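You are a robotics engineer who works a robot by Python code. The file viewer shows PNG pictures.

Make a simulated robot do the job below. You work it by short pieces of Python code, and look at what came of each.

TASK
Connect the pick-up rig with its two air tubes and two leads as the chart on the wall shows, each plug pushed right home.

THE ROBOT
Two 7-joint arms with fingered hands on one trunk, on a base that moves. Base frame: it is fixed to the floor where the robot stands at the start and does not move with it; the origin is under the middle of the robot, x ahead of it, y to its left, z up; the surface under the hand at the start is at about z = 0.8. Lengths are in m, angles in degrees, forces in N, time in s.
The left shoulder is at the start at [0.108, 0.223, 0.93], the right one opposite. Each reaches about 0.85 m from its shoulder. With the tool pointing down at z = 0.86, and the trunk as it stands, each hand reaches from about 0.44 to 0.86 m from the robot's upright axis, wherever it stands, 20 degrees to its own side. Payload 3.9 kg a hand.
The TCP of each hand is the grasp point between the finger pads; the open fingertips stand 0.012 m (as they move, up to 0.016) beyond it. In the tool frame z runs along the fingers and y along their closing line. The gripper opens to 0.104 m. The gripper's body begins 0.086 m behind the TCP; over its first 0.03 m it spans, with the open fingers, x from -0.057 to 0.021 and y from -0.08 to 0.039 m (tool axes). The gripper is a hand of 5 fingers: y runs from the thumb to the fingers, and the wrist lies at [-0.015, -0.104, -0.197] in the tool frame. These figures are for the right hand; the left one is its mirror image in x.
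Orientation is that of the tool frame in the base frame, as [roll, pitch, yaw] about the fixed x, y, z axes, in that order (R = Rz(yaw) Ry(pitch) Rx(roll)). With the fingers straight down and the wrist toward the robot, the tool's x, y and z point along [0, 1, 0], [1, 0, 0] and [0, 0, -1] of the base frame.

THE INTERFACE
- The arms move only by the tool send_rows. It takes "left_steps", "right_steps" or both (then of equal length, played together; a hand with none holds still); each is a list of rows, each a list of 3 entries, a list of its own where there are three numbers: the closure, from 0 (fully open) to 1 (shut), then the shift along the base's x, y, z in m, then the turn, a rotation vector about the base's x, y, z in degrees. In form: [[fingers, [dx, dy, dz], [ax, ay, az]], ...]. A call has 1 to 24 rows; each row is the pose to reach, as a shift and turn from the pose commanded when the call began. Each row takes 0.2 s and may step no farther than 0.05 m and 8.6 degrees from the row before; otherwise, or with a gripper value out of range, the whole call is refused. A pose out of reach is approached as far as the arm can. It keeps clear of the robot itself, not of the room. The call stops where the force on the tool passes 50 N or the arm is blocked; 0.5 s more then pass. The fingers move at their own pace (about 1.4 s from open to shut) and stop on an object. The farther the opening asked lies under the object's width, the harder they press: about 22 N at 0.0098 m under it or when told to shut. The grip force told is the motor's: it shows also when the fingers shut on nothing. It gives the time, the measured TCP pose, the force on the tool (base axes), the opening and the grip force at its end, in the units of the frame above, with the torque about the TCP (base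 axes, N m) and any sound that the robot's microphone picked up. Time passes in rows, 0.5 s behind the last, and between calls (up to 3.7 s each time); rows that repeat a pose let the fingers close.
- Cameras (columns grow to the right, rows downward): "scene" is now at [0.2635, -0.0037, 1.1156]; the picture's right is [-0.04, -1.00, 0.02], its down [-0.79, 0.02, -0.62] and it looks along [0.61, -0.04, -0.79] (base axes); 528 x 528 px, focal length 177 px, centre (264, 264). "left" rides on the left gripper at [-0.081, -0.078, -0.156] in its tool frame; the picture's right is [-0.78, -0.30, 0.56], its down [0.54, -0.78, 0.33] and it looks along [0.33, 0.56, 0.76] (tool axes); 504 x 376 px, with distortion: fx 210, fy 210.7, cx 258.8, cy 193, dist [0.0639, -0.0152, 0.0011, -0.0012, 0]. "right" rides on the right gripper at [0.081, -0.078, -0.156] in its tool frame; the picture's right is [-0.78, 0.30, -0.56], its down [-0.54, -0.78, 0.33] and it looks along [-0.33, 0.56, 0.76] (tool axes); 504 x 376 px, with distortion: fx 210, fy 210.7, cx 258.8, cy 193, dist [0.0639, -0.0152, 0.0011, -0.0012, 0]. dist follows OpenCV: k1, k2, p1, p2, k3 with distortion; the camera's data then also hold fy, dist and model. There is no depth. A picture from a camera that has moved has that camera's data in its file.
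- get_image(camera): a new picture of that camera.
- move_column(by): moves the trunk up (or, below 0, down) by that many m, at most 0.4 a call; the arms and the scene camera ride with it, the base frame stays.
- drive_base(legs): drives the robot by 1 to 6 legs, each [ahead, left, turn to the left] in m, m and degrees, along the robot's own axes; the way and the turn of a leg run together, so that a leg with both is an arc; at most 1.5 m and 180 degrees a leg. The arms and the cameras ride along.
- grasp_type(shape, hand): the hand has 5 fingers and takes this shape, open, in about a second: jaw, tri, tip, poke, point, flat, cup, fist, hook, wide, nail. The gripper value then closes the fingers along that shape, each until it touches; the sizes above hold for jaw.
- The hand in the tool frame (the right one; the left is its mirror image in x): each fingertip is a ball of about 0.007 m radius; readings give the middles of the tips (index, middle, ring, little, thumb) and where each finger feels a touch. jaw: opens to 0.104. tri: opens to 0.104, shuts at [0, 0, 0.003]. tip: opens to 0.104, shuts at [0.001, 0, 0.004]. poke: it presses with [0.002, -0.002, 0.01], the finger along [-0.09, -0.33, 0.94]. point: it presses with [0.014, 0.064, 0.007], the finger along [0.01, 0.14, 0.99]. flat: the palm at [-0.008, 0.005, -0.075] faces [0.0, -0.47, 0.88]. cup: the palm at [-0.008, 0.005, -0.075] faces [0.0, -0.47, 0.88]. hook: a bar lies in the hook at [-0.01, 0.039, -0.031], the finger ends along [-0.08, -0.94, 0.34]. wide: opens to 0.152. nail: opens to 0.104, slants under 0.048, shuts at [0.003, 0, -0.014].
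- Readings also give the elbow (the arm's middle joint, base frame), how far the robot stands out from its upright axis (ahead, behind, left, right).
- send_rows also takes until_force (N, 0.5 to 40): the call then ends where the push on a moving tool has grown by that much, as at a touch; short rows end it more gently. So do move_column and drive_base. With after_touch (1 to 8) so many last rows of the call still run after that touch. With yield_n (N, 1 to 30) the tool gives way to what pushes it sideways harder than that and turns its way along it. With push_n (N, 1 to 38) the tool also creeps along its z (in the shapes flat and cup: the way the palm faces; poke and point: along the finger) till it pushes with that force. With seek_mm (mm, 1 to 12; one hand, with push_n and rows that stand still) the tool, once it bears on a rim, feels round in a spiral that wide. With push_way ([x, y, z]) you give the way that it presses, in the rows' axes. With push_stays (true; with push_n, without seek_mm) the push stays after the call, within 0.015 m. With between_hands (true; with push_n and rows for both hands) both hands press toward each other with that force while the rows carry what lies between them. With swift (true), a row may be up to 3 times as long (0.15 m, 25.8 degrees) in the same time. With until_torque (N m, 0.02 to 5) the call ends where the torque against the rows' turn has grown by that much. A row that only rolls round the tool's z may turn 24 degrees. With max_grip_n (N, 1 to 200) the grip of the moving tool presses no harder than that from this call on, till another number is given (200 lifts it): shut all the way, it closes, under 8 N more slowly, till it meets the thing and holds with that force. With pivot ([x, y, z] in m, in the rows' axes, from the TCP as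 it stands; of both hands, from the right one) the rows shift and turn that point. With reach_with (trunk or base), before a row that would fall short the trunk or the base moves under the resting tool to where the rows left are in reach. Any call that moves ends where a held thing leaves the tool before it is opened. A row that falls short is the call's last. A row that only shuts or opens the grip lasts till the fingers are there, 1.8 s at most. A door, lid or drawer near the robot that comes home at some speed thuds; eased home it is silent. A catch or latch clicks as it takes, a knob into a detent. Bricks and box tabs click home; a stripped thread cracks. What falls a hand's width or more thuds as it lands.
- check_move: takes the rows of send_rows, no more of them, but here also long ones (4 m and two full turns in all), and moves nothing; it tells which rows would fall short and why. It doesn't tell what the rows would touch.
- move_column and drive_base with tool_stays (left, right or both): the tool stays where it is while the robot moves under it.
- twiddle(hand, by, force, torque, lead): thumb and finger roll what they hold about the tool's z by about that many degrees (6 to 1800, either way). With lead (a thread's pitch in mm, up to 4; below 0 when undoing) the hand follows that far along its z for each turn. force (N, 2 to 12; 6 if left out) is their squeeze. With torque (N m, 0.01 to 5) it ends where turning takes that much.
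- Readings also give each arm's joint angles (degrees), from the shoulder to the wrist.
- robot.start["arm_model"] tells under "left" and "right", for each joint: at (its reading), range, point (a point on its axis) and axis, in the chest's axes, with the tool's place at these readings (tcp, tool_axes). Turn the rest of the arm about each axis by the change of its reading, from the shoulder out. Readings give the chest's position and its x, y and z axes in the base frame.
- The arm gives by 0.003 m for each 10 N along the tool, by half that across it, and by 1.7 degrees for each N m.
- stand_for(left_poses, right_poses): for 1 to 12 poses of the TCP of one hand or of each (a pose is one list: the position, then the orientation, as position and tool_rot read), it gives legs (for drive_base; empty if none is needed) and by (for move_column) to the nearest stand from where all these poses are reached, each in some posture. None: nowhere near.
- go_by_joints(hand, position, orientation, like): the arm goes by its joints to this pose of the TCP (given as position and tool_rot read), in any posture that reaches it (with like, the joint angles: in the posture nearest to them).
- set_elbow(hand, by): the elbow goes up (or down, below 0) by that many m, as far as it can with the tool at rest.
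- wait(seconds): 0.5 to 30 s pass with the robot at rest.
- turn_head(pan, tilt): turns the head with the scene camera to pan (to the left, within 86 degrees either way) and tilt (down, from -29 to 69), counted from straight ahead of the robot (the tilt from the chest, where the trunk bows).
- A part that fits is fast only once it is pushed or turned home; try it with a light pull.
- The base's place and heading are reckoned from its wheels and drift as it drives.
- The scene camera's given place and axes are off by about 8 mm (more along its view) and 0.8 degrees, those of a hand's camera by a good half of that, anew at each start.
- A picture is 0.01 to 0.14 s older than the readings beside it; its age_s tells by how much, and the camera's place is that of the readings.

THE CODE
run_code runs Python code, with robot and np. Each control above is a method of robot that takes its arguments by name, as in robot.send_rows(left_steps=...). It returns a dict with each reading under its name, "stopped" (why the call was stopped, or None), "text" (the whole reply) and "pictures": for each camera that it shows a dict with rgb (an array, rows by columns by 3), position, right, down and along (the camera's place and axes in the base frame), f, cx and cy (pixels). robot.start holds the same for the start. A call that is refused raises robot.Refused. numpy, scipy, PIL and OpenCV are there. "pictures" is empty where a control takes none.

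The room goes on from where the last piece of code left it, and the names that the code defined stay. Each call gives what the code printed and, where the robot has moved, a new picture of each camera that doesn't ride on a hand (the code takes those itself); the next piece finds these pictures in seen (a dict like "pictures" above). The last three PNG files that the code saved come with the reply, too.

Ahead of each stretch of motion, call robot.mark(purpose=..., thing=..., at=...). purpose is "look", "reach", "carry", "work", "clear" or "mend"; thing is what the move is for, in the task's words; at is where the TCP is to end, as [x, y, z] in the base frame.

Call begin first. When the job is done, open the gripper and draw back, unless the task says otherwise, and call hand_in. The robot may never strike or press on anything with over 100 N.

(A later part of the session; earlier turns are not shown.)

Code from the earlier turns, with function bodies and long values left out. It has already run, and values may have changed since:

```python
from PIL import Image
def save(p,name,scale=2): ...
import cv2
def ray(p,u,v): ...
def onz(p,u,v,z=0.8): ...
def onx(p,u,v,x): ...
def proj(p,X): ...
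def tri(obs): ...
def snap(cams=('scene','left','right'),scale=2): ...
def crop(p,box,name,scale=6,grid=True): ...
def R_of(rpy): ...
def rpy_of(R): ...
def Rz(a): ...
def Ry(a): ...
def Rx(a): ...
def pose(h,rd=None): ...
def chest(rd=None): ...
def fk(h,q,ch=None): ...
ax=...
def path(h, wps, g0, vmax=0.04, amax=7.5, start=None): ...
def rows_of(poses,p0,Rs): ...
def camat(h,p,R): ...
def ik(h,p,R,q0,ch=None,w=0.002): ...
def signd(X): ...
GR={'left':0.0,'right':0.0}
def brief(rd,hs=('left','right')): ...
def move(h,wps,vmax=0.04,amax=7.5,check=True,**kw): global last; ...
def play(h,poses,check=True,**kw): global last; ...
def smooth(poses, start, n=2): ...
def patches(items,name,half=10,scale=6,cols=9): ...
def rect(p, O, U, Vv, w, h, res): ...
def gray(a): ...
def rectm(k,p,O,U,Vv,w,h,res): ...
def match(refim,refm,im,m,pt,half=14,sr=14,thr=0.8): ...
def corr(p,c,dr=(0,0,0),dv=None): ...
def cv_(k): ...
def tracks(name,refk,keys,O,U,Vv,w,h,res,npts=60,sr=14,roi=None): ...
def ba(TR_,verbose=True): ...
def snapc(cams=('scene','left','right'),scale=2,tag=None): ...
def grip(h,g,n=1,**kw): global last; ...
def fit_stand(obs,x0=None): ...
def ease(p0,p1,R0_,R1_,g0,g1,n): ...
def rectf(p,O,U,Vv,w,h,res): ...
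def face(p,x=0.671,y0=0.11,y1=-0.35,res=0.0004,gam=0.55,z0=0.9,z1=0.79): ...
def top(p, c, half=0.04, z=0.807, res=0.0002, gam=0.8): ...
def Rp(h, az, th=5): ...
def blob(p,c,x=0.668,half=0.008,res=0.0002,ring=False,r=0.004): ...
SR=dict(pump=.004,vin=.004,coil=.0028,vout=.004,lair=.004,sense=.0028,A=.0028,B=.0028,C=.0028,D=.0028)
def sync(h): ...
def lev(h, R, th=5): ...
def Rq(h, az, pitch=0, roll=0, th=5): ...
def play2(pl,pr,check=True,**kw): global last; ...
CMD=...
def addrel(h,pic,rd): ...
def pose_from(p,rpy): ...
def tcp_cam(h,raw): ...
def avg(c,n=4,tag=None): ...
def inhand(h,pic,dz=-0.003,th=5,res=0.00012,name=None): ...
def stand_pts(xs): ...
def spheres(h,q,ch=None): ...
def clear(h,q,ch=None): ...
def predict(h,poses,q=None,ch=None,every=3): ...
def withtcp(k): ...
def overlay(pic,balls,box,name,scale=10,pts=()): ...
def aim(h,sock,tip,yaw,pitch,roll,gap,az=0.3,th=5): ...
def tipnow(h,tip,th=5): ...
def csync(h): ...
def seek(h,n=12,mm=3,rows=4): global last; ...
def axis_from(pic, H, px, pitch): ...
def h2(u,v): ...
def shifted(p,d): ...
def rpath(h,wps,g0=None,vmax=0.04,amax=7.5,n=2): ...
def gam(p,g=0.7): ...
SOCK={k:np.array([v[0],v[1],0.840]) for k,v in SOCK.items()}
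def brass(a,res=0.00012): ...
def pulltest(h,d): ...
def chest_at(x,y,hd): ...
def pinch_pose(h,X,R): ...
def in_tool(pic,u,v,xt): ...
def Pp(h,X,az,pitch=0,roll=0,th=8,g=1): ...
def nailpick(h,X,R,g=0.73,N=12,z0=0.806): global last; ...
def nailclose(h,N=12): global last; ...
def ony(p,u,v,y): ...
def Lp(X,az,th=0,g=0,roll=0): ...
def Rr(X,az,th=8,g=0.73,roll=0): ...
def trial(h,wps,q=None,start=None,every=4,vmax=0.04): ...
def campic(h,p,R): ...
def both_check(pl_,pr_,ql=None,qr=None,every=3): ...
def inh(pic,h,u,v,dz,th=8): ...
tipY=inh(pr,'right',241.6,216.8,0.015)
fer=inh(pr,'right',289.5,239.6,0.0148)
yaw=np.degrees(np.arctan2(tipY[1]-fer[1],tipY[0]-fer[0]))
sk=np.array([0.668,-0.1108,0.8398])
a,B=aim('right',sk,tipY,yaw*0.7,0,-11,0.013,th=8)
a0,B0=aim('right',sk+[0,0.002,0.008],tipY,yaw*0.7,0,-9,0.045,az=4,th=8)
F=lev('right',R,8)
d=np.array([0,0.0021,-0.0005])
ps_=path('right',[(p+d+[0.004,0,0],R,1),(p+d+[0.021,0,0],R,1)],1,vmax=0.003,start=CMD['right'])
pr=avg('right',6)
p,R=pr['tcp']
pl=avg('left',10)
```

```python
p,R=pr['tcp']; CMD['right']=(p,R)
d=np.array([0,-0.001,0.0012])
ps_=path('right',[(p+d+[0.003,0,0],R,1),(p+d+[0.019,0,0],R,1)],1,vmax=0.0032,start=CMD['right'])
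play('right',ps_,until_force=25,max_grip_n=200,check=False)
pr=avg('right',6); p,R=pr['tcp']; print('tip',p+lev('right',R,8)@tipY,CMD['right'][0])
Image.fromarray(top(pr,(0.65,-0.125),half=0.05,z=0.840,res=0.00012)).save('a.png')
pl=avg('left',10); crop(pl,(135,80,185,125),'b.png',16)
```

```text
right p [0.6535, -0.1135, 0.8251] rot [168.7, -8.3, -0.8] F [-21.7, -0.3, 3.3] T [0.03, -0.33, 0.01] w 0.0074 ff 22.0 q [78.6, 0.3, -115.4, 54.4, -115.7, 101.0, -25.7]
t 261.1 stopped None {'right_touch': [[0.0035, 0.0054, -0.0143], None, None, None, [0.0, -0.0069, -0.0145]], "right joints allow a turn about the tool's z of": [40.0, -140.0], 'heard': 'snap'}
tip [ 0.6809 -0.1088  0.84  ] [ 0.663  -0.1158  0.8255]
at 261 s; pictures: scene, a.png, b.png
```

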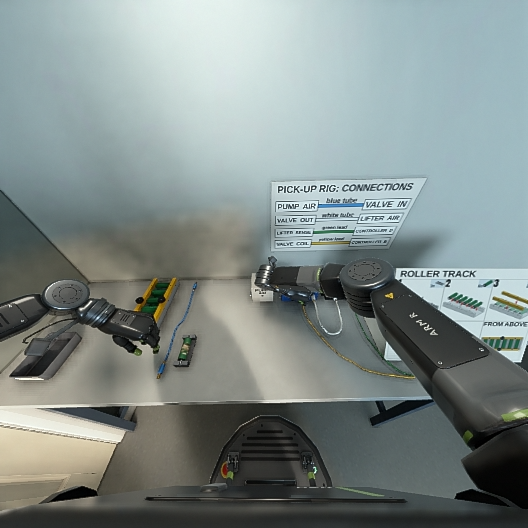

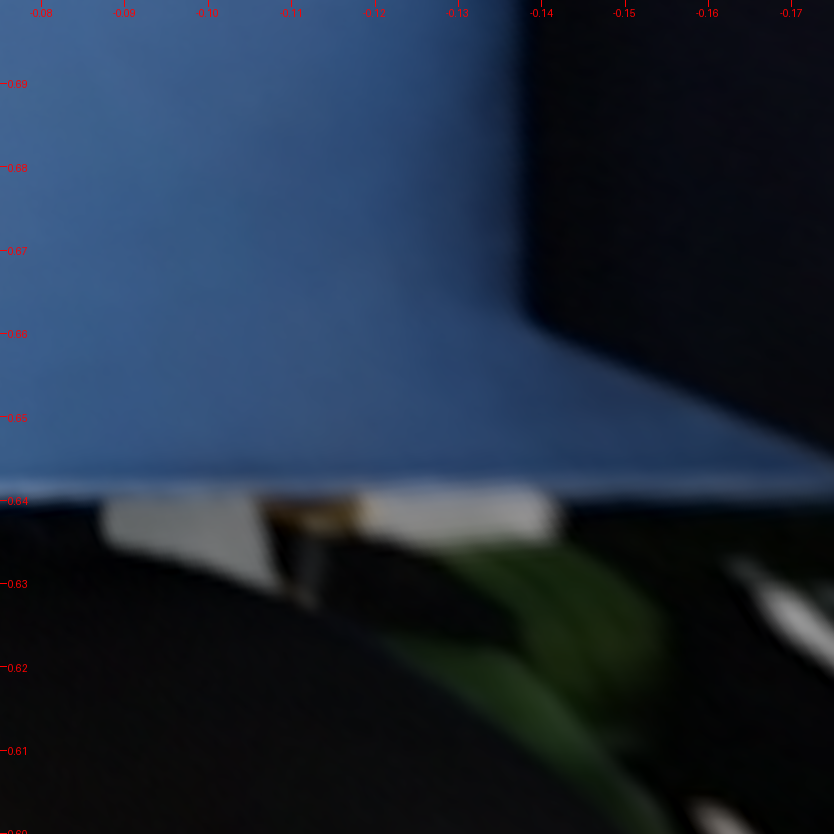

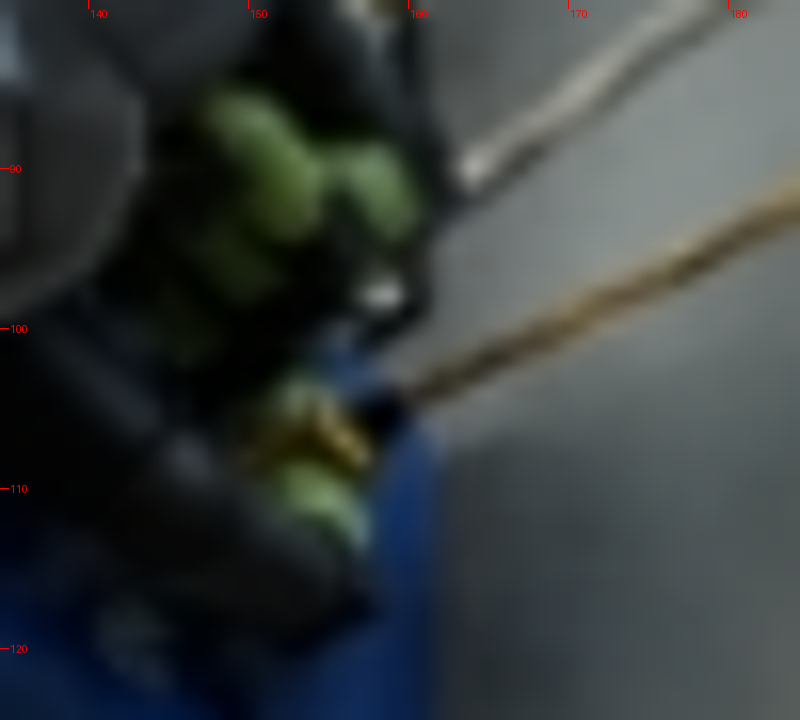

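```python
robot.mark(purpose='work',thing='light pull on yellow plug in VALVE COIL',at=list(map(float,CMD['right'][0]-[0.017,0,0])))
pulltest('right',0.0175)
pr=avg('right',4)
Image.fromarray(top(pr,(0.65,-0.125),half=0.05,z=0.840,res=0.00012)).save('a.png')
```

```text
right p [0.6493, -0.1138, 0.8281] rot [168.9, -8.5, -0.6] F [10.4, 2.1, -1.2] T [-0.01, 0.12, -0.02] w 0.0072 ff 21.9 q [79.4, 2.1, -115.2, 59.4, -115.8, 102.1, -22.8]
t 262.4 stopped None {'left_mean force': [-0.03, -0.11, 0.06], 'right_mean force': [8.45, 1.51, -0.72], 'right_touch': [[0.003, 0.0049, -0.0131], None, None, None, [0.002, -0.0078, -0.0148]], "right joints allow a turn about the tool's z of": [90.0, -140.0]}
at 263 s; pictures: scene, a.png
```

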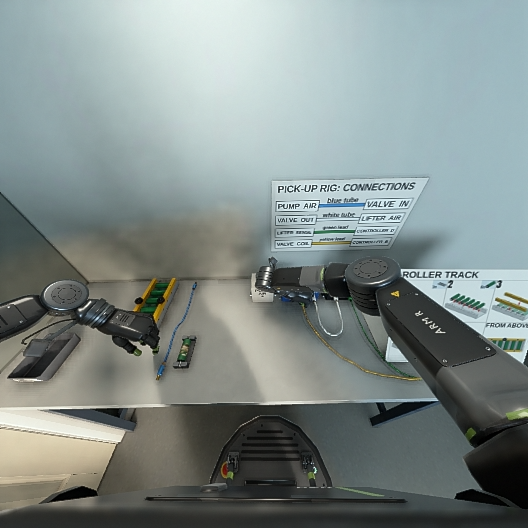

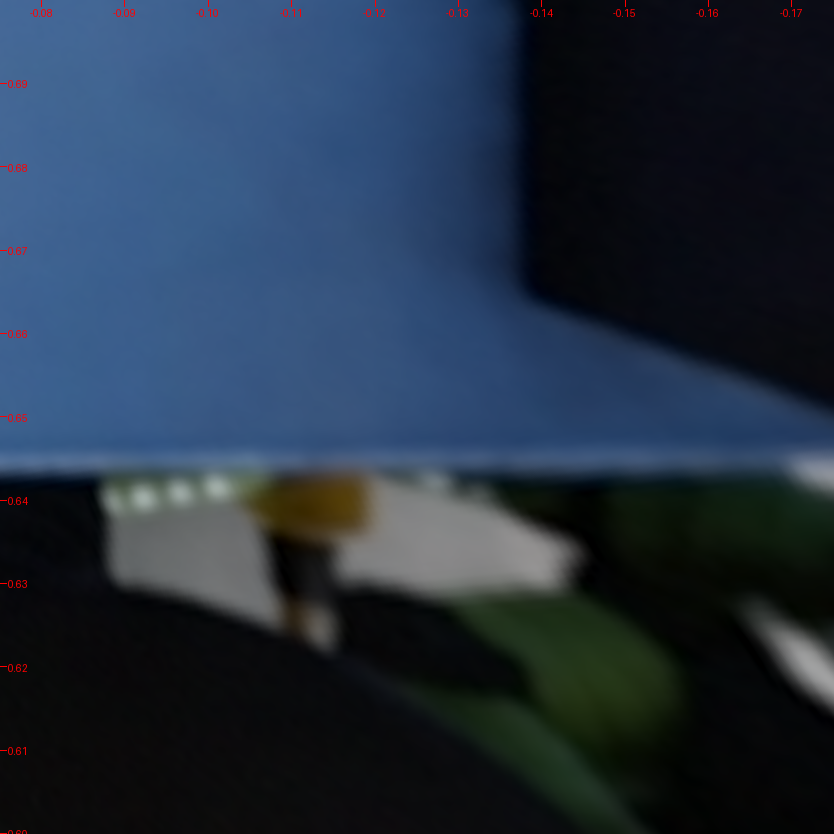

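```python
p,R=CMD['right']
robot.mark(purpose='clear',thing='yellow plug in VALVE COIL',at=[0.58,-0.135,0.895])
p1=p+[0.004,0.002,0.001]
play('right',[(p1,R,0.88),(p1,R,0.76),(p1,R,0.76)],check=False)
up=-R[:,2]
wps=[(p1+up*0.035,R,0.76),(np.array([0.575,-0.135,0.895]),Rq('right',8,0,0,8),0.73)]
play('right',rpath('right',wps,vmax=0.025))
pr=avg('right',8); save(pr,'r.png',2)
pg=dict(pr); pg['rgb']=255*(np.clip(np.array(pr['rgb'],float)/255,0,1))**0.8
Image.fromarray(top(pg,(0.655,-0.115),half=0.065,z=0.840,res=0.00015)).save('a.png')
pl=avg('left',6); Image.fromarray(top(pl,(0.42,0.35),half=0.07,z=0.807,res=0.00016)).save('b.png')
```

```text
right p [0.6487, -0.1124, 0.8269] rot [168.9, -8.3, -0.7] F [0.0, 0.0, 0.0] T [0.01, 0.04, -0.01] w 0.0257 ff 0.2 q [79.2, 1.4, -115.2, 58.0, -115.6, 101.9, -23.5]
t 264.2 stopped None {'left_mean force': [-0.11, 0.26, 0.04], 'right_mean force': [0.15, -0.05, 0.03], "right joints allow a turn about the tool's z of": [50.0, -140.0]}
right p [0.5729, -0.1344, 0.8957] rot [-179.7, -8.1, 7.8] F [-0.2, -0.6, 0.3] T [-0.03, 0.01, -0.01] w 0.0291 ff 0.0 q [93.6, 21.5, -115.7, 100.5, -110.2, 98.3, -14.1]
t 266.5 stopped None {"right joints allow a turn about the tool's z of": [220.0, -130.0]}
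at 267 s; pictures: scene, r.png, a.png, b.png
```

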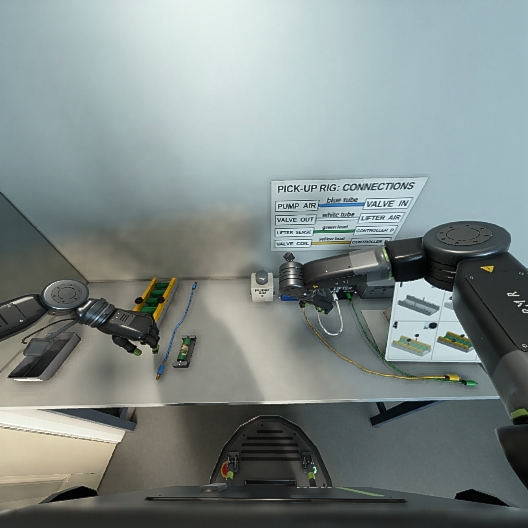

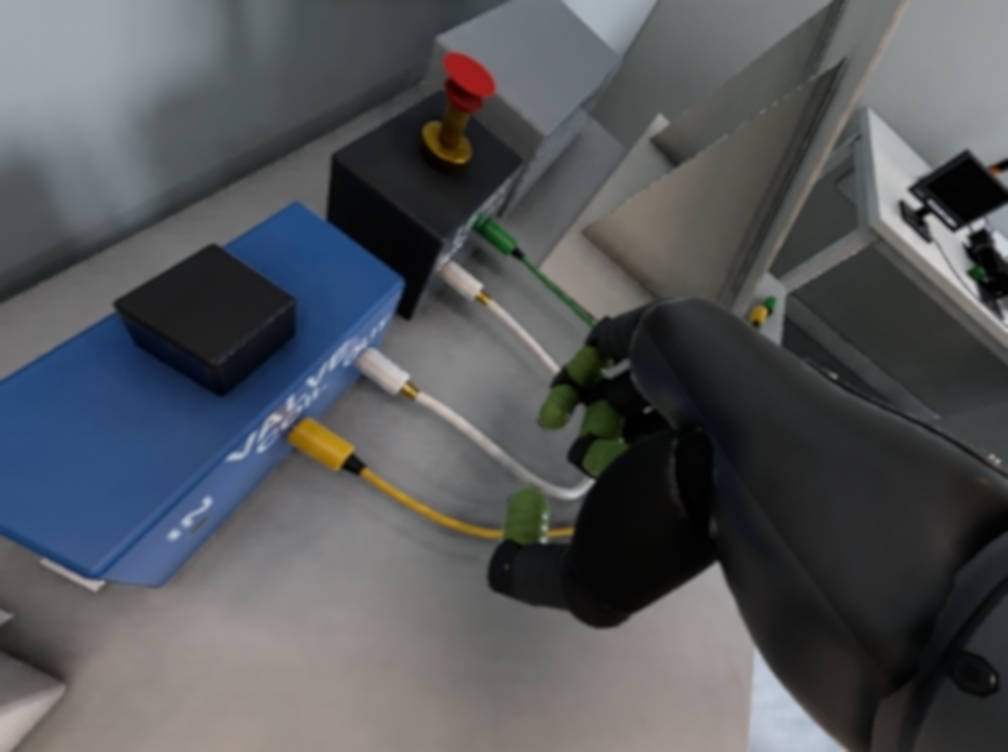

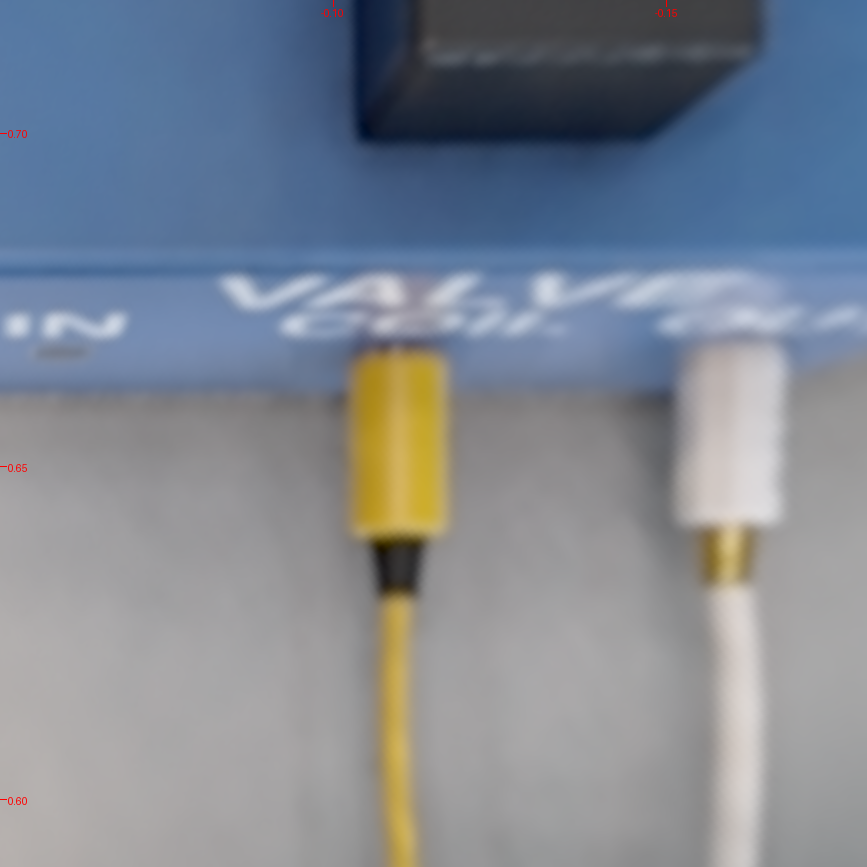

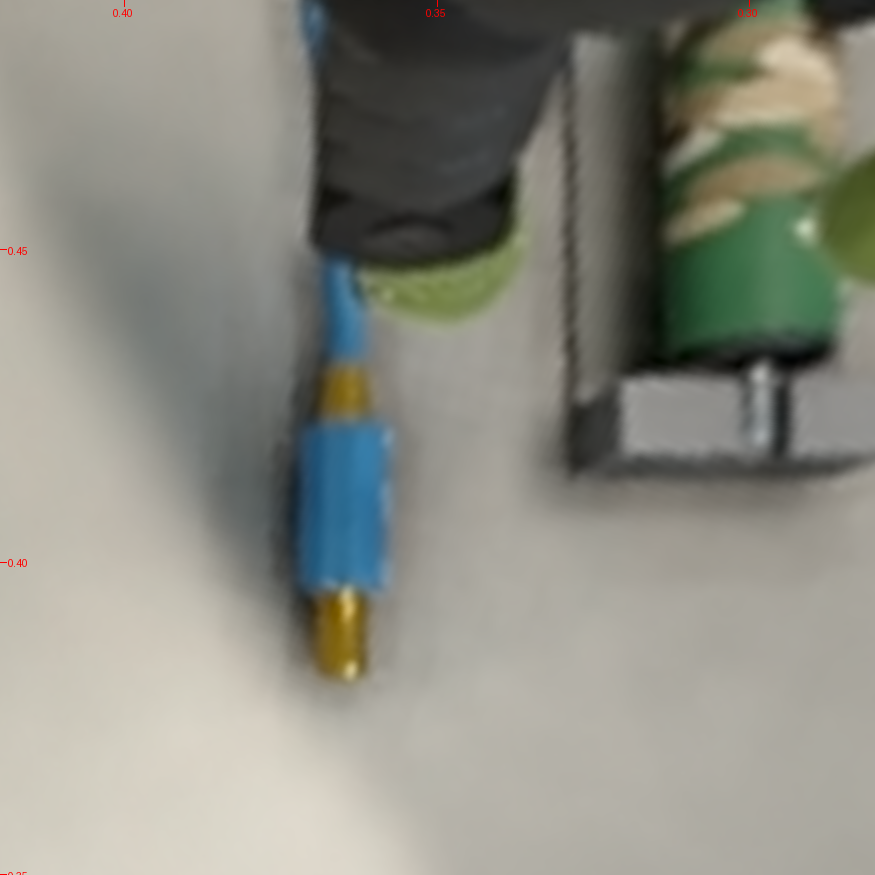

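```python
pr=avg('right',20)
crop(pr,(125,160,215,245),'a.png',11)
import matplotlib; matplotlib.use('Agg'); import matplotlib.pyplot as plt
fig,ax=plt.subplots(4,1,figsize=(10,10))
for a_,(n,y,zt) in zip(ax,(('coil',-0.110,0.847),('out',-0.1595,0.8465),('air',-0.247,0.8465),('sense',-0.3025,0.847))):
    C=np.array(pr['position']); d=np.array([0,C[1]-y,C[2]-0.84]); d/=np.linalg.norm(d); c=np.array([0,y,0.84])+d*(zt-0.84)
    xs=np.arange(0.625,0.68,0.0002); P=np.stack([xs,xs*0+c[1],xs*0+c[2]],1); uv=proj(pr,P).astype(np.float32)
    v=cv2.remap(np.array(pr['rgb'],np.float32),uv[None,:,0]-0.5,uv[None,:,1]-0.5,cv2.INTER_CUBIC)[0]
    for k,col in enumerate('rgb'): a_.plot(xs*1000,v[:,k],col)
    a_.set_title(n); a_.set_xticks(np.arange(626,680,2)); a_.grid()
plt.tight_layout(); plt.savefig('b.png',dpi=100)
print(pr['position'])
```

```text
Traceback (most recent call last):
  File "code124", line 3, in <module>
    import matplotlib; matplotlib.use('Agg'); import matplotlib.pyplot as plt
    ^^^^^^^^^^^^^^^^^
ModuleNotFoundError: No module named 'matplotlib'
at 267 s; pictures: a.png
```

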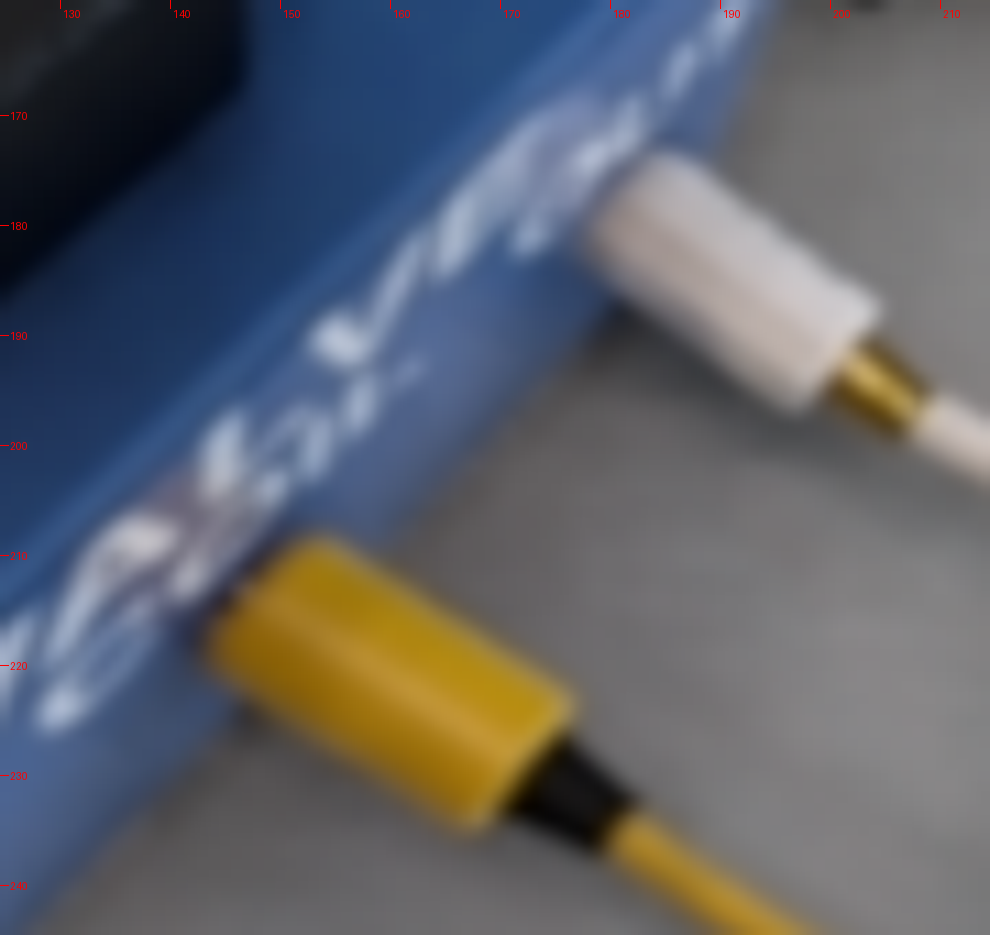

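```python
def prof(pic,y,z,x0,x1,w=0.0015):
    xs=np.arange(x0,x1,0.0001); out=0
    for dy in np.linspace(-w,w,5):
        P=np.stack([xs,xs*0+y+dy,xs*0+z],1); uv=proj(pic,P).astype(np.float32)
        out=out+cv2.remap(np.array(pic['rgb'],np.float32),uv[None,:,0],uv[None,:,1],cv2.INTER_CUBIC)[0]/5
    return xs,out
def edge(pic,y,z,x0,x1,w=0.0015):
    xs,v=prof(pic,y,z,x0,x1,w); g=np.linalg.norm(np.gradient(cv2.GaussianBlur(v,(1,0),sigmaX=0.01,sigmaY=4) if False else v,axis=0),axis=1)
    g=np.convolve(g,np.ones(9)/9,'same'); i=np.argmax(g[5:-5])+5; return round(xs[i]*1000,1)
C=np.array(pr['position'])
for n,y in(('coil',-0.110),('out',-0.1595),('air',-0.247),('sense',-0.3025)):
    d=np.array([0,C[1]-y,C[2]-0.84]); d/=np.linalg.norm(d)
    s=lambda r:(y+d[1]*r,0.84+d[2]*r)
    print(n,'ferrule end',edge(pr,*s(0.0028),0.627,0.6355),'body back',edge(pr,*s(0.004),0.6365,0.645),'body front',edge(pr,*s(0.0068),0.662,0.671),'box foot',[edge(pr,y+k,0.8006,0.662,0.676,0.003) for k in(0.022,)])
print([edge(pr,y,0.8006,0.662,0.676,0.004) for y in(-0.045,-0.06,-0.08,-0.095,-0.145,-0.16)])
print([edge(pr,y,0.8006,0.662,0.676,0.004) for y in(-0.225,-0.24,-0.255,-0.30,-0.315)])
```

```text
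coil ferrule end 630.5 body back 639.5 body front 668.3 box foot [np.float64(668.0)]
out ferrule end 631.9 body back 641.4 body front 669.3 box foot [np.float64(668.9)]
air ferrule end 632.5 body back 641.5 body front 669.9 box foot [np.float64(670.4)]
sense ferrule end 632.8 body back 641.9 body front 670.1 box foot [np.float64(675.5)]
[np.float64(667.8), np.float64(667.7), np.float64(667.9), np.float64(668.1), np.float64(670.7), np.float64(668.3)]
[np.float64(670.0), np.float64(674.1), np.float64(675.5), np.float64(669.5), np.float64(669.7)]
at 267 s; pictures: none, as the robot has not moved
```

```python
CMD['right']=pr['tcp']
pq=p1+[-0.002,-0.0005,-0.0005]
robot.mark(purpose='reach',thing='yellow plug in VALVE COIL',at=list(map(float,pq)))
play('right',rpath('right',[(pq+up*0.035,R,0.76),(pq+up*0.012,R,0.76)],vmax=0.025)+[(pq+up*0.005,R,0.76),(pq,R,0.76)],check=True)
pr=avg('right',2); Image.fromarray(top(pr,(0.65,-0.125),half=0.05,z=0.840,res=0.00012)).save('a.png')
robot.mark(purpose='work',thing='press yellow plug home in VALVE COIL',at=list(map(float,pq+[0.004,0,0])))
play('right',[(pq,R,0.88),(pq,R,1),(pq,R,1)]+[(pq+[0.003*k,0,0],R,1) for k in(1,2,3)]+[(pq+[0.0095,0,0],R,1)]*2,check=False,max_grip_n=200)
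pr=avg('right',4); Image.fromarray(top(pr,(0.65,-0.125),half=0.05,z=0.840,res=0.00012)).save('b.png')
```

```text
right p [0.6477, -0.1149, 0.8256] rot [168.7, -8.1, -0.5] F [0.1, 0.3, 0.4] T [0.0, 0.01, -0.02] w 0.0248 ff 0.0 q [81.7, 0.7, -120.2, 58.8, -110.6, 99.5, -22.4]
t 268.9 stopped None {"right joints allow a turn about the tool's z of": [60.0, -140.0]}
right p [0.6518, -0.114, 0.8267] rot [168.7, -8.1, -0.5] F [-11.5, 1.1, 2.4] T [-0.02, -0.17, 0.06] w 0.0078 ff 21.7 q [81.4, -0.1, -120.3, 56.6, -110.6, 99.0, -23.7]
t 271.5 stopped None {'right_touch': [[0.0016, 0.0056, -0.0122], None, None, None, [0.0016, -0.0066, -0.0143]], "right joints allow a turn about the tool's z of": [40.0, -140.0]}
at 272 s; pictures: scene, a.png, b.png
```

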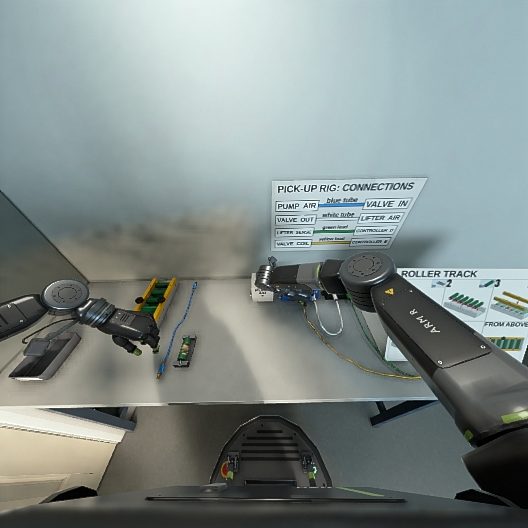

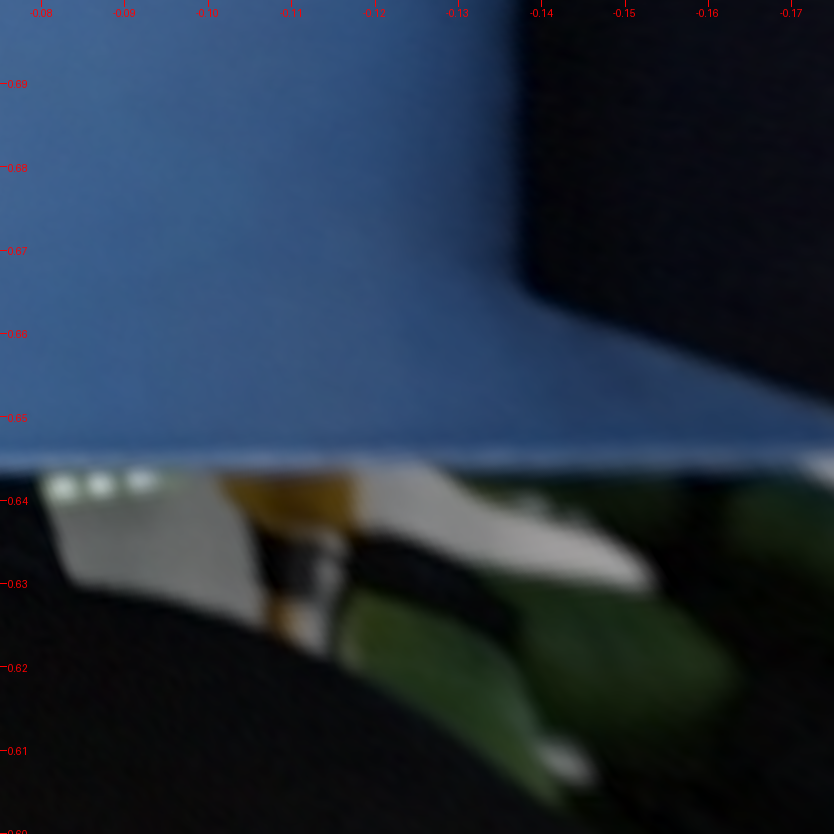

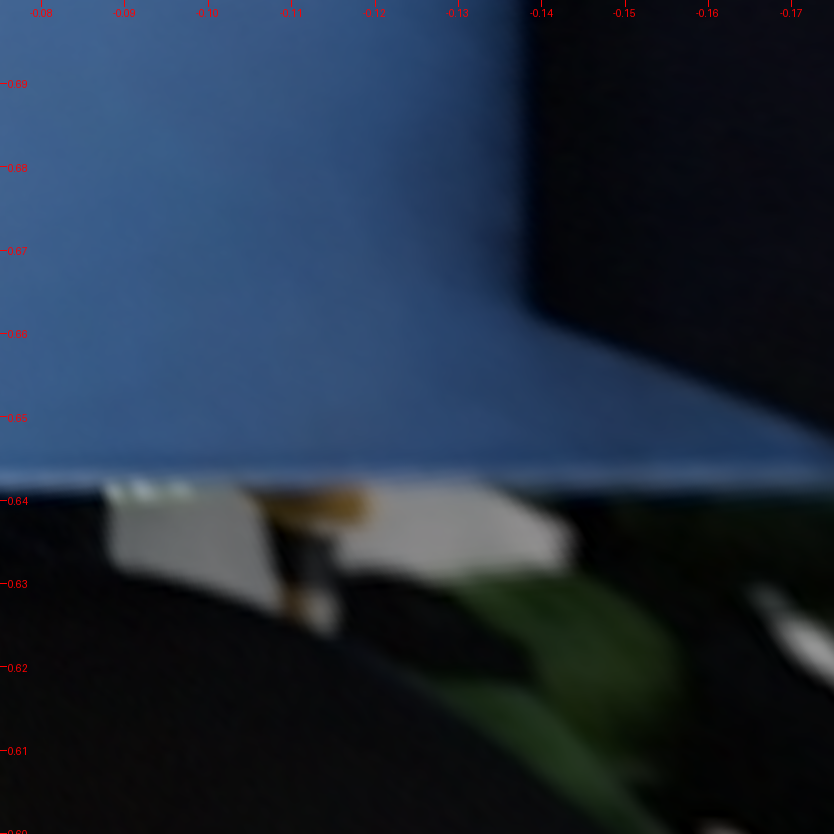

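```python
play('right',[(pq+[0.0115,0,0],R,1),(pq+[0.013,0,0],R,1),(pq+[0.013,0,0],R,1)],check=False)
robot.mark(purpose='clear',thing='yellow plug in VALVE COIL',at=[0.575,-0.135,0.895])
p2=pq+[0.003,0.0005,0.0005]
ps_=[(pq+[0.008,0,0],R,1),(p2,R,1),(p2,R,0.88),(p2,R,0.76),(p2,R,0.76)]
ps_+=smooth(path('right',[(p2+up*0.035,R,0.76),(np.array([0.575,-0.135,0.895]),Rq('right',8,0,0,8),0.73)],0.76,vmax=0.025,start=(p2,R)),(p2,R))
play('right',ps_,check=False)
pr=avg('right',16)
def gaps(pic,items):
    C=np.array(pic['position'])
    for n,y in items:
        d=np.array([0,C[1]-y,C[2]-0.84]); d/=np.linalg.norm(d)
        s=lambda r:(y+d[1]*r,0.84+d[2]*r)
        print(n,'ferrule end',edge(pic,*s(0.0028),0.627,0.6365),'body back',edge(pic,*s(0.004),0.6365,0.646),'body front',edge(pic,*s(0.0068),0.662,0.673))
gaps(pr,(('coil',-0.110),('out',-0.1595),('air',-0.247),('sense',-0.3025)))
print([edge(pr,y,0.8006,0.662,0.676,0.004) for y in(-0.045,-0.06,-0.08,-0.095)])
Image.fromarray(top(pr,(0.655,-0.115),half=0.065,z=0.840,res=0.00015)).save('a.png')
```

```text
right p [0.6525, -0.1139, 0.8258] rot [168.7, -8.1, -0.6] F [-17.4, -0.5, 3.0] T [0.0, -0.24, 0.01] w 0.0078 ff 22.0 q [81.2, -0.5, -120.4, 55.6, -110.5, 98.9, -24.2]
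t 272.2 stopped None {'right_touch': [[0.0014, 0.0058, -0.0127], None, None, None, [0.0013, -0.0074, -0.0144]], "right joints allow a turn about the tool's z of": [40.0, -140.0]}
right p [0.5747, -0.1357, 0.8953] rot [179.8, -8.1, 7.8] F [-0.1, 1.2, 0.0] T [0.01, 0.0, 0.0] w 0.0274 ff 0.0 q [93.8, 21.4, -115.9, 100.3, -110.2, 98.4, -14.4]
t 275.5 stopped None {"right joints allow a turn about the tool's z of": [220.0, -130.0]}
coil ferrule end 631.9 body back 640.9 body front 668.1
out ferrule end 632.3 body back 641.0 body front 669.5
air ferrule end 633.5 body back 641.9 body front 672.5
sense ferrule end 633.6 body back 642.1 body front 670.3
[np.float64(667.5), np.float64(675.5), np.float64(667.7), np.float64(668.0)]
at 276 s; pictures: scene, a.png
```

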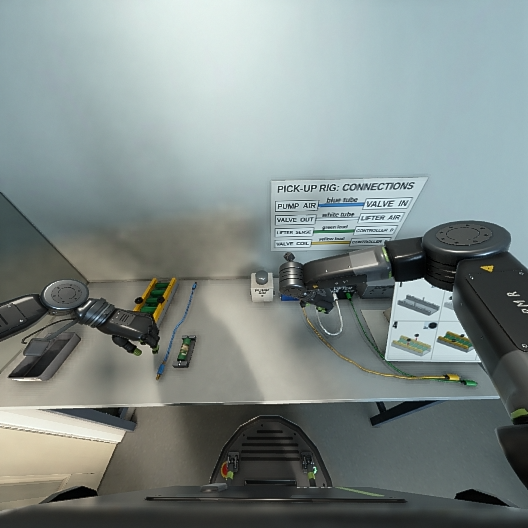

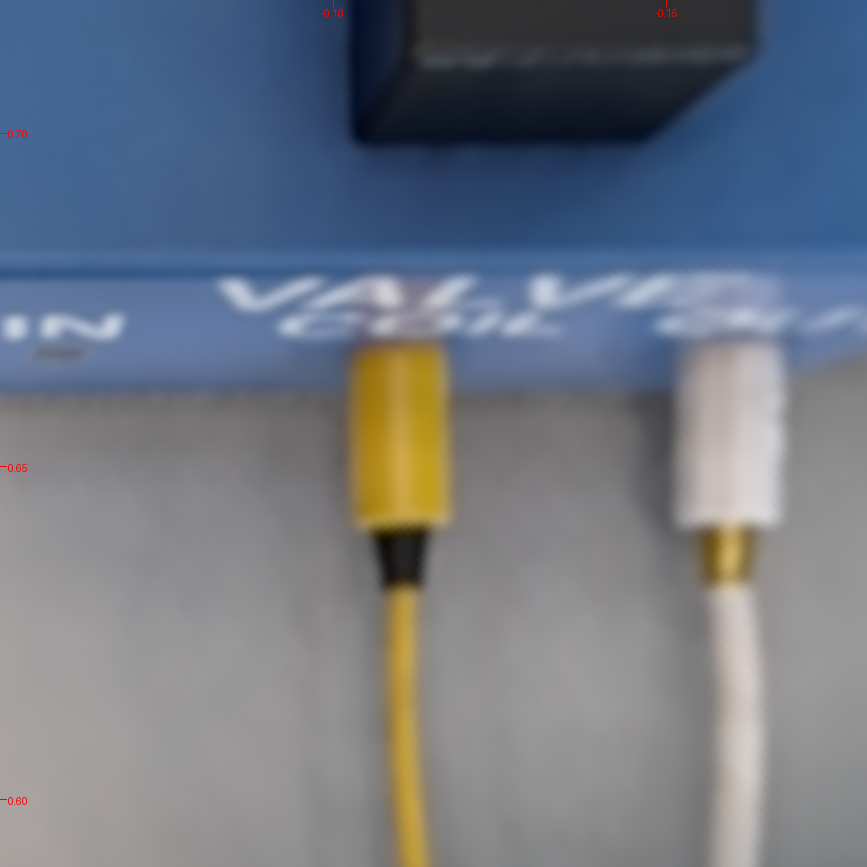

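```python
pl0=avg('left',8)
robot.mark(purpose='reach',thing='blue tube plug',at=[0.411,0.368,0.793])
last=robot.grasp_type(shape='nail',hand='left'); GR['left']=0
csync('left'); csync('right')
pl_=ease(CMD['left'][0],(0.410,0.369,0.828),CMD['left'][1],Rq('left',176,0,0,8),0,0.76,8)
pl_=[(p,R,min(0.76,0.13*(i+1))) for i,(p,R,g) in enumerate(pl_)]
pr_=rpath('right',[Rr((0.50,-0.22,0.91),22,roll=6),Rr((0.43,-0.31,0.91),38,roll=12)],vmax=0.03)
both_check(pl_,pr_,every=2)
play2(pl_,pr_)
print(last['left_fingertips'])
pl=avg('left',8); save(pl,'l.png',2)
Image.fromarray(top(pl,(0.42,0.35),half=0.06,z=0.807,res=0.00014)).save('a.png')
crop(pl0,(265,190,305,240),'b.png',16)
```

```text
0 d 0.326 ('upper', 'upper') L [ 81.  85. -98. 109. 123. -65. -73.] 0.0 {} R [  95.   27. -117.  107. -112.   96.  -16.] 0.0 {}
2 d 0.326 ('upper', 'upper') L [  78.   83. -100.  107.  123.  -63.  -77.] 0.0 {} R [  99.   40. -120.  121. -119.   92.  -21.] 0.0 {}
4 d 0.326 ('upper', 'upper') L [  75.   81. -102.  104.  123.  -61.  -83.] 0.0 {} R [ 102.   55. -125.  131. -126.   87.  -31.] 0.0 {}
6 d 0.326 ('upper', 'upper') L [  73.   79. -103.  101.  123.  -60.  -87.] 0.0 {'roller': (0.027, 'hand'), 'track': (0.043, 'hand')} R [ 106.   72. -130.  137. -132.   80.  -48.] 0.0 {'stand': (0.032, 'hand')}
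7 d 0.326 ('upper', 'upper') L [  72.   78. -103.  100.  123.  -59.  -88.] 0.0 {'roller': (0.023, 'hand'), 'track': (0.04, 'hand')} R [ 108.   82. -130.  138. -133.   76.  -60.] 0.0 {'stand': (0.04, 'hand')}
left p [0.4106, 0.3669, 0.8317] rot [179.8, 7.7, -3.8] F [-0.8, -0.8, -0.6] T [0.01, 0.03, -0.01] w 0.0256 ff 0.0 q [70.9, 78.8, -101.7, 101.0, 123.2, -59.6, -87.9]
right p [0.4322, -0.3074, 0.91] rot [-167.9, -8.2, 36.3] F [0.9, -0.3, 0.0] T [0.0, 0.04, 0.0] w 0.0274 ff 0.0 q [103.4, 82.4, -125.7, 138.1, -133.6, 76.7, -60.5]
t 282.0 stopped None {"left joints allow a turn about the tool's z of": [130.0, -50.0], "right joints allow a turn about the tool's z of": [270.0, -60.0]}
[[-0.0018, 0.0204, -0.0142], [0.0093, -0.0025, -0.047], [0.0249, -0.0071, -0.0555], [0.0369, -0.0074, -0.0617], [-0.0021, -0.0201, -0.0151]]
at 282 s; pictures: scene, l.png, a.png, b.png
```

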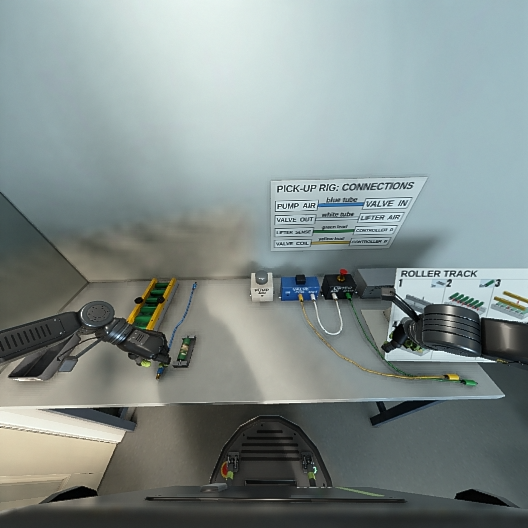

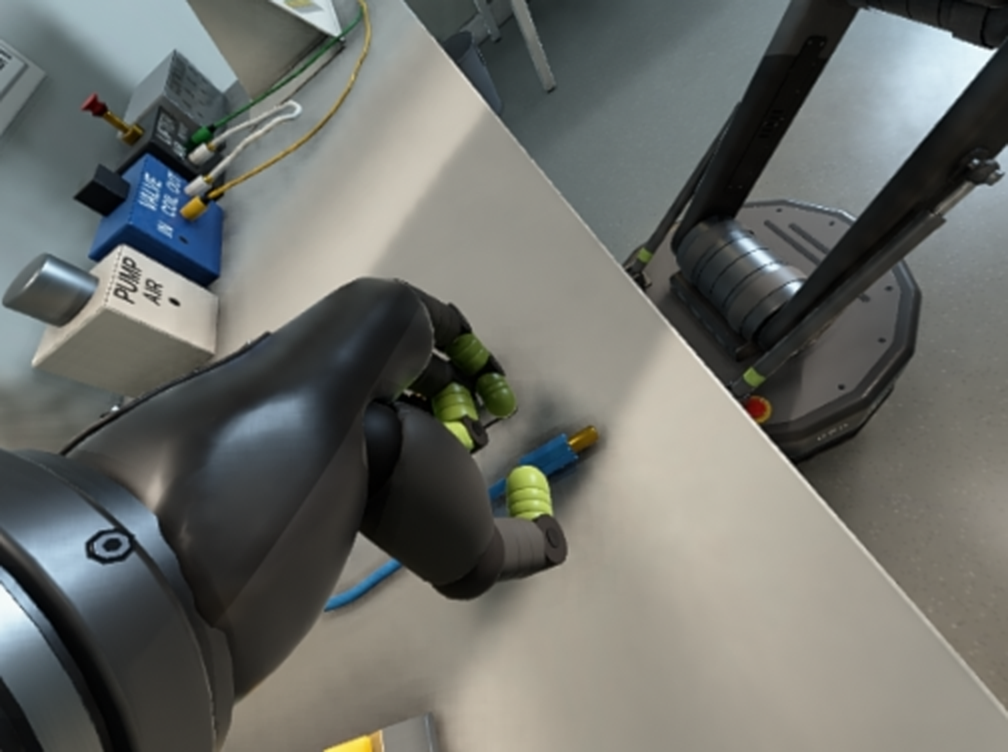

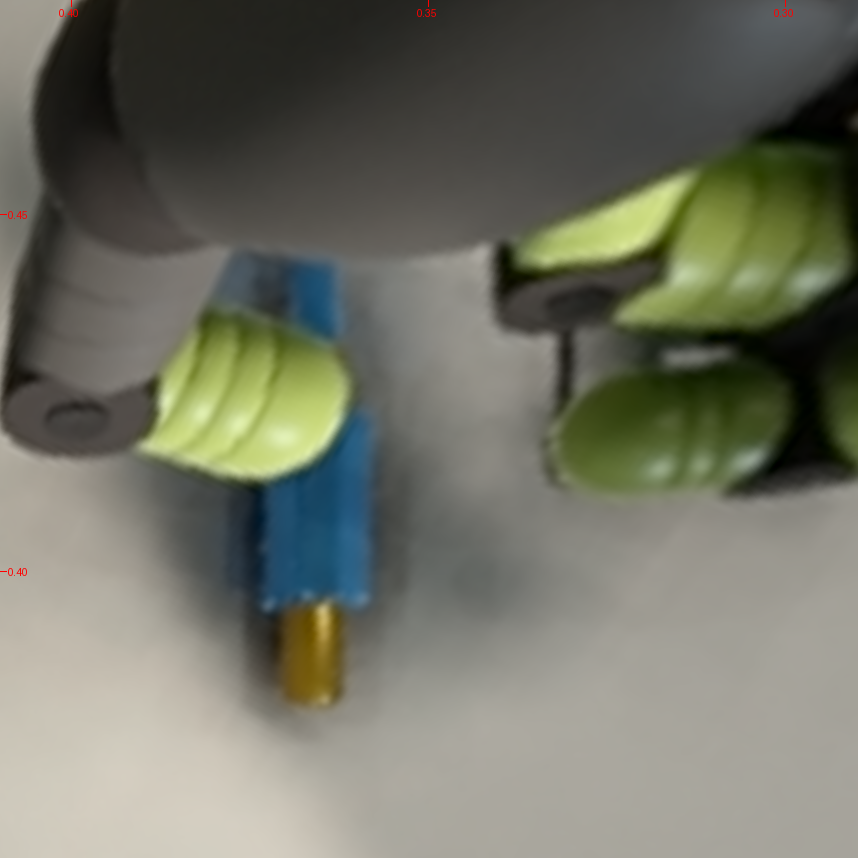

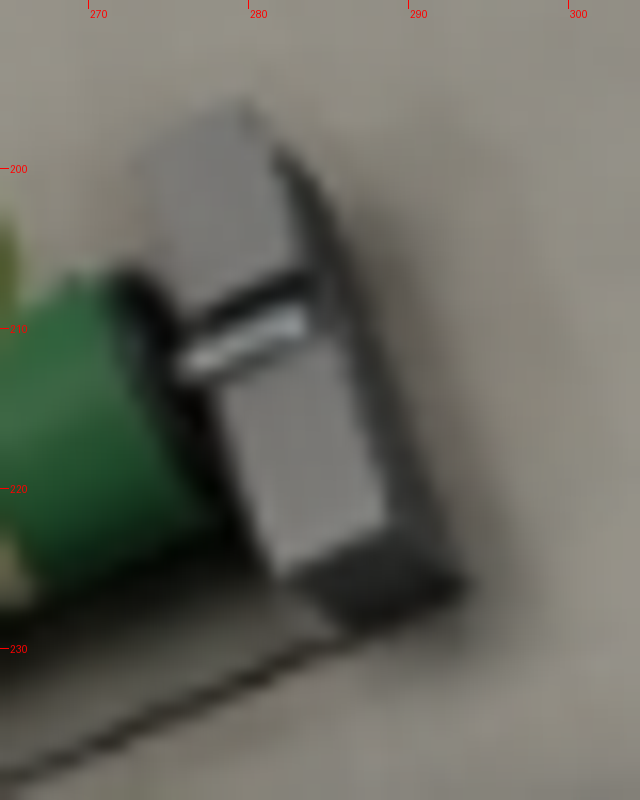

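```python
b=onz(pl0,293.5,226.3,0.8006); print(b)
for z in(0.815,0.82,0.825): print(onz(pl0,289,222,z),onz(pl0,281.5,225.5,z))
# index joints in the tool frame, from this picture, assuming they lie in the finger's plane x=-0.002
p,R=pl['tcp']
def intool(pic,u,v,x=-0.002):
    p,R=pic['tcp']; o,d=ray(pic,u,v); o=R.T@(o-p); d=R.T@d; return o+d*(x-o[0])/d[0]
for n,uv in(('tip',(251,201)),('dip',(243,185)),('mid',(235,177)),('pip',(228,165)),('thumbtip',(264,241)),('thumbip',(268,268))): print(n,intool(pl,*uv).round(4))
crop(pl,(205,140,295,290),'a.png',7)
print(proj(pl,[p+R@np.array(last['left_fingertips'][k]) for k in(0,4)]))
```

```text
[0.415  0.3265 0.8006]
[0.416 0.324 0.815] [0.4276 0.3244 0.815 ]
[0.415  0.3261 0.82  ] [0.4263 0.3265 0.82  ]
[0.4139 0.3282 0.825 ] [0.4251 0.3286 0.825 ]
tip [-0.002   0.0209 -0.0102]
dip [-0.002   0.0374 -0.015 ]
mid [-0.002   0.0422 -0.0248]
pip [-0.002   0.0539 -0.0304]
thumbtip [-0.002  -0.0185 -0.0111]
thumbip [-0.002  -0.0404 -0.0185]
[[248.2972 200.1701]
 [261.9655 241.9984]]
at 282 s; pictures: a.png
```

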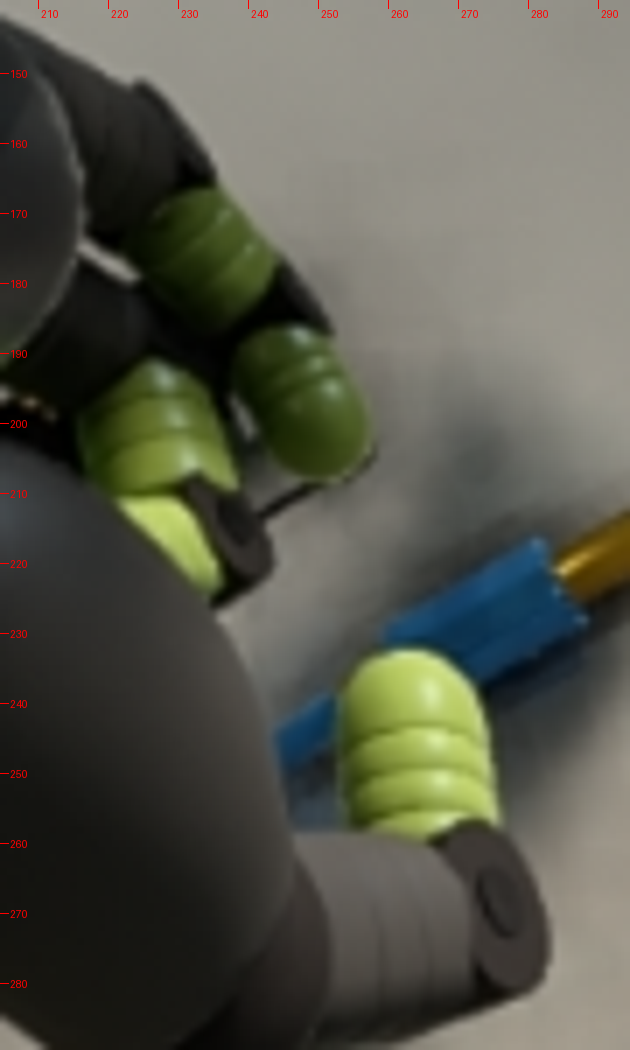

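```python
CMD['left']=pl['tcp']
R=Rq('left',171,0,0,8)
a=pinch_pose('left',[0.4118,0.3685,0.8075],R); b=pinch_pose('left',[0.4125,0.3765,0.8075],R); print(a,b)
play('left',path('left',[(a+[0,0,0.013],R,0.76)],0.76,vmax=0.015,start=CMD['left']))
ps_=path('left',[(a+[0,0,0.005],R,0.76),(b+[0,0,0.0012],R,0.76),(b+[0,0,-0.005],R,0.76)],0.76,vmax=0.004,start=CMD['left'])
play('left',ps_,until_force=3,check=False)
pl=avg('left',4); CMD['left']=pl['tcp']; print(pl['tcp'][0])
Image.fromarray(top(pl,(0.42,0.36),half=0.06,z=0.807,res=0.00014)).save('a.png'); inhand('left',pl,0.0145,8,name='b.png')
```

```text
[0.4127 0.3684 0.7924] [0.4134 0.3764 0.7924]
left p [0.411, 0.3683, 0.8057] rot [-179.7, 8.3, -9.1] F [-0.2, -0.3, 0.6] T [0.02, 0.02, 0.0] w 0.0258 ff 0.0 q [68.4, 74.5, -102.1, 96.5, 122.6, -60.8, -93.1]
t 282.9 stopped None {"left joints allow a turn about the tool's z of": [130.0, -50.0]}
left p [0.4134, 0.3762, 0.7928] rot [-179.6, 8.1, -9.1] F [-0.2, 0.2, 0.9] T [-0.05, 0.01, -0.01] w 0.0259 ff 0.0 q [69.2, 73.4, -105.0, 93.9, 124.3, -59.8, -96.0]
t 284.8 stopped stopped in row 7 (left hand): the force on the tool changed by as much as was asked; the commanded pose now lies on the row's line, as far along as the tool got {'left_touch': [[-0.0018, 0.019, -0.008], None, None, None, None], "left joints allow a turn about the tool's z of": [120.0, -50.0], 'stopped in row 7 (left hand)': "the force on the tool changed by as much as was asked; the commanded pose now lies on the row's line, as far along as the tool got"}
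[0.4145 0.376  0.7937]
at 285 s; pictures: scene, a.png, b.png
```

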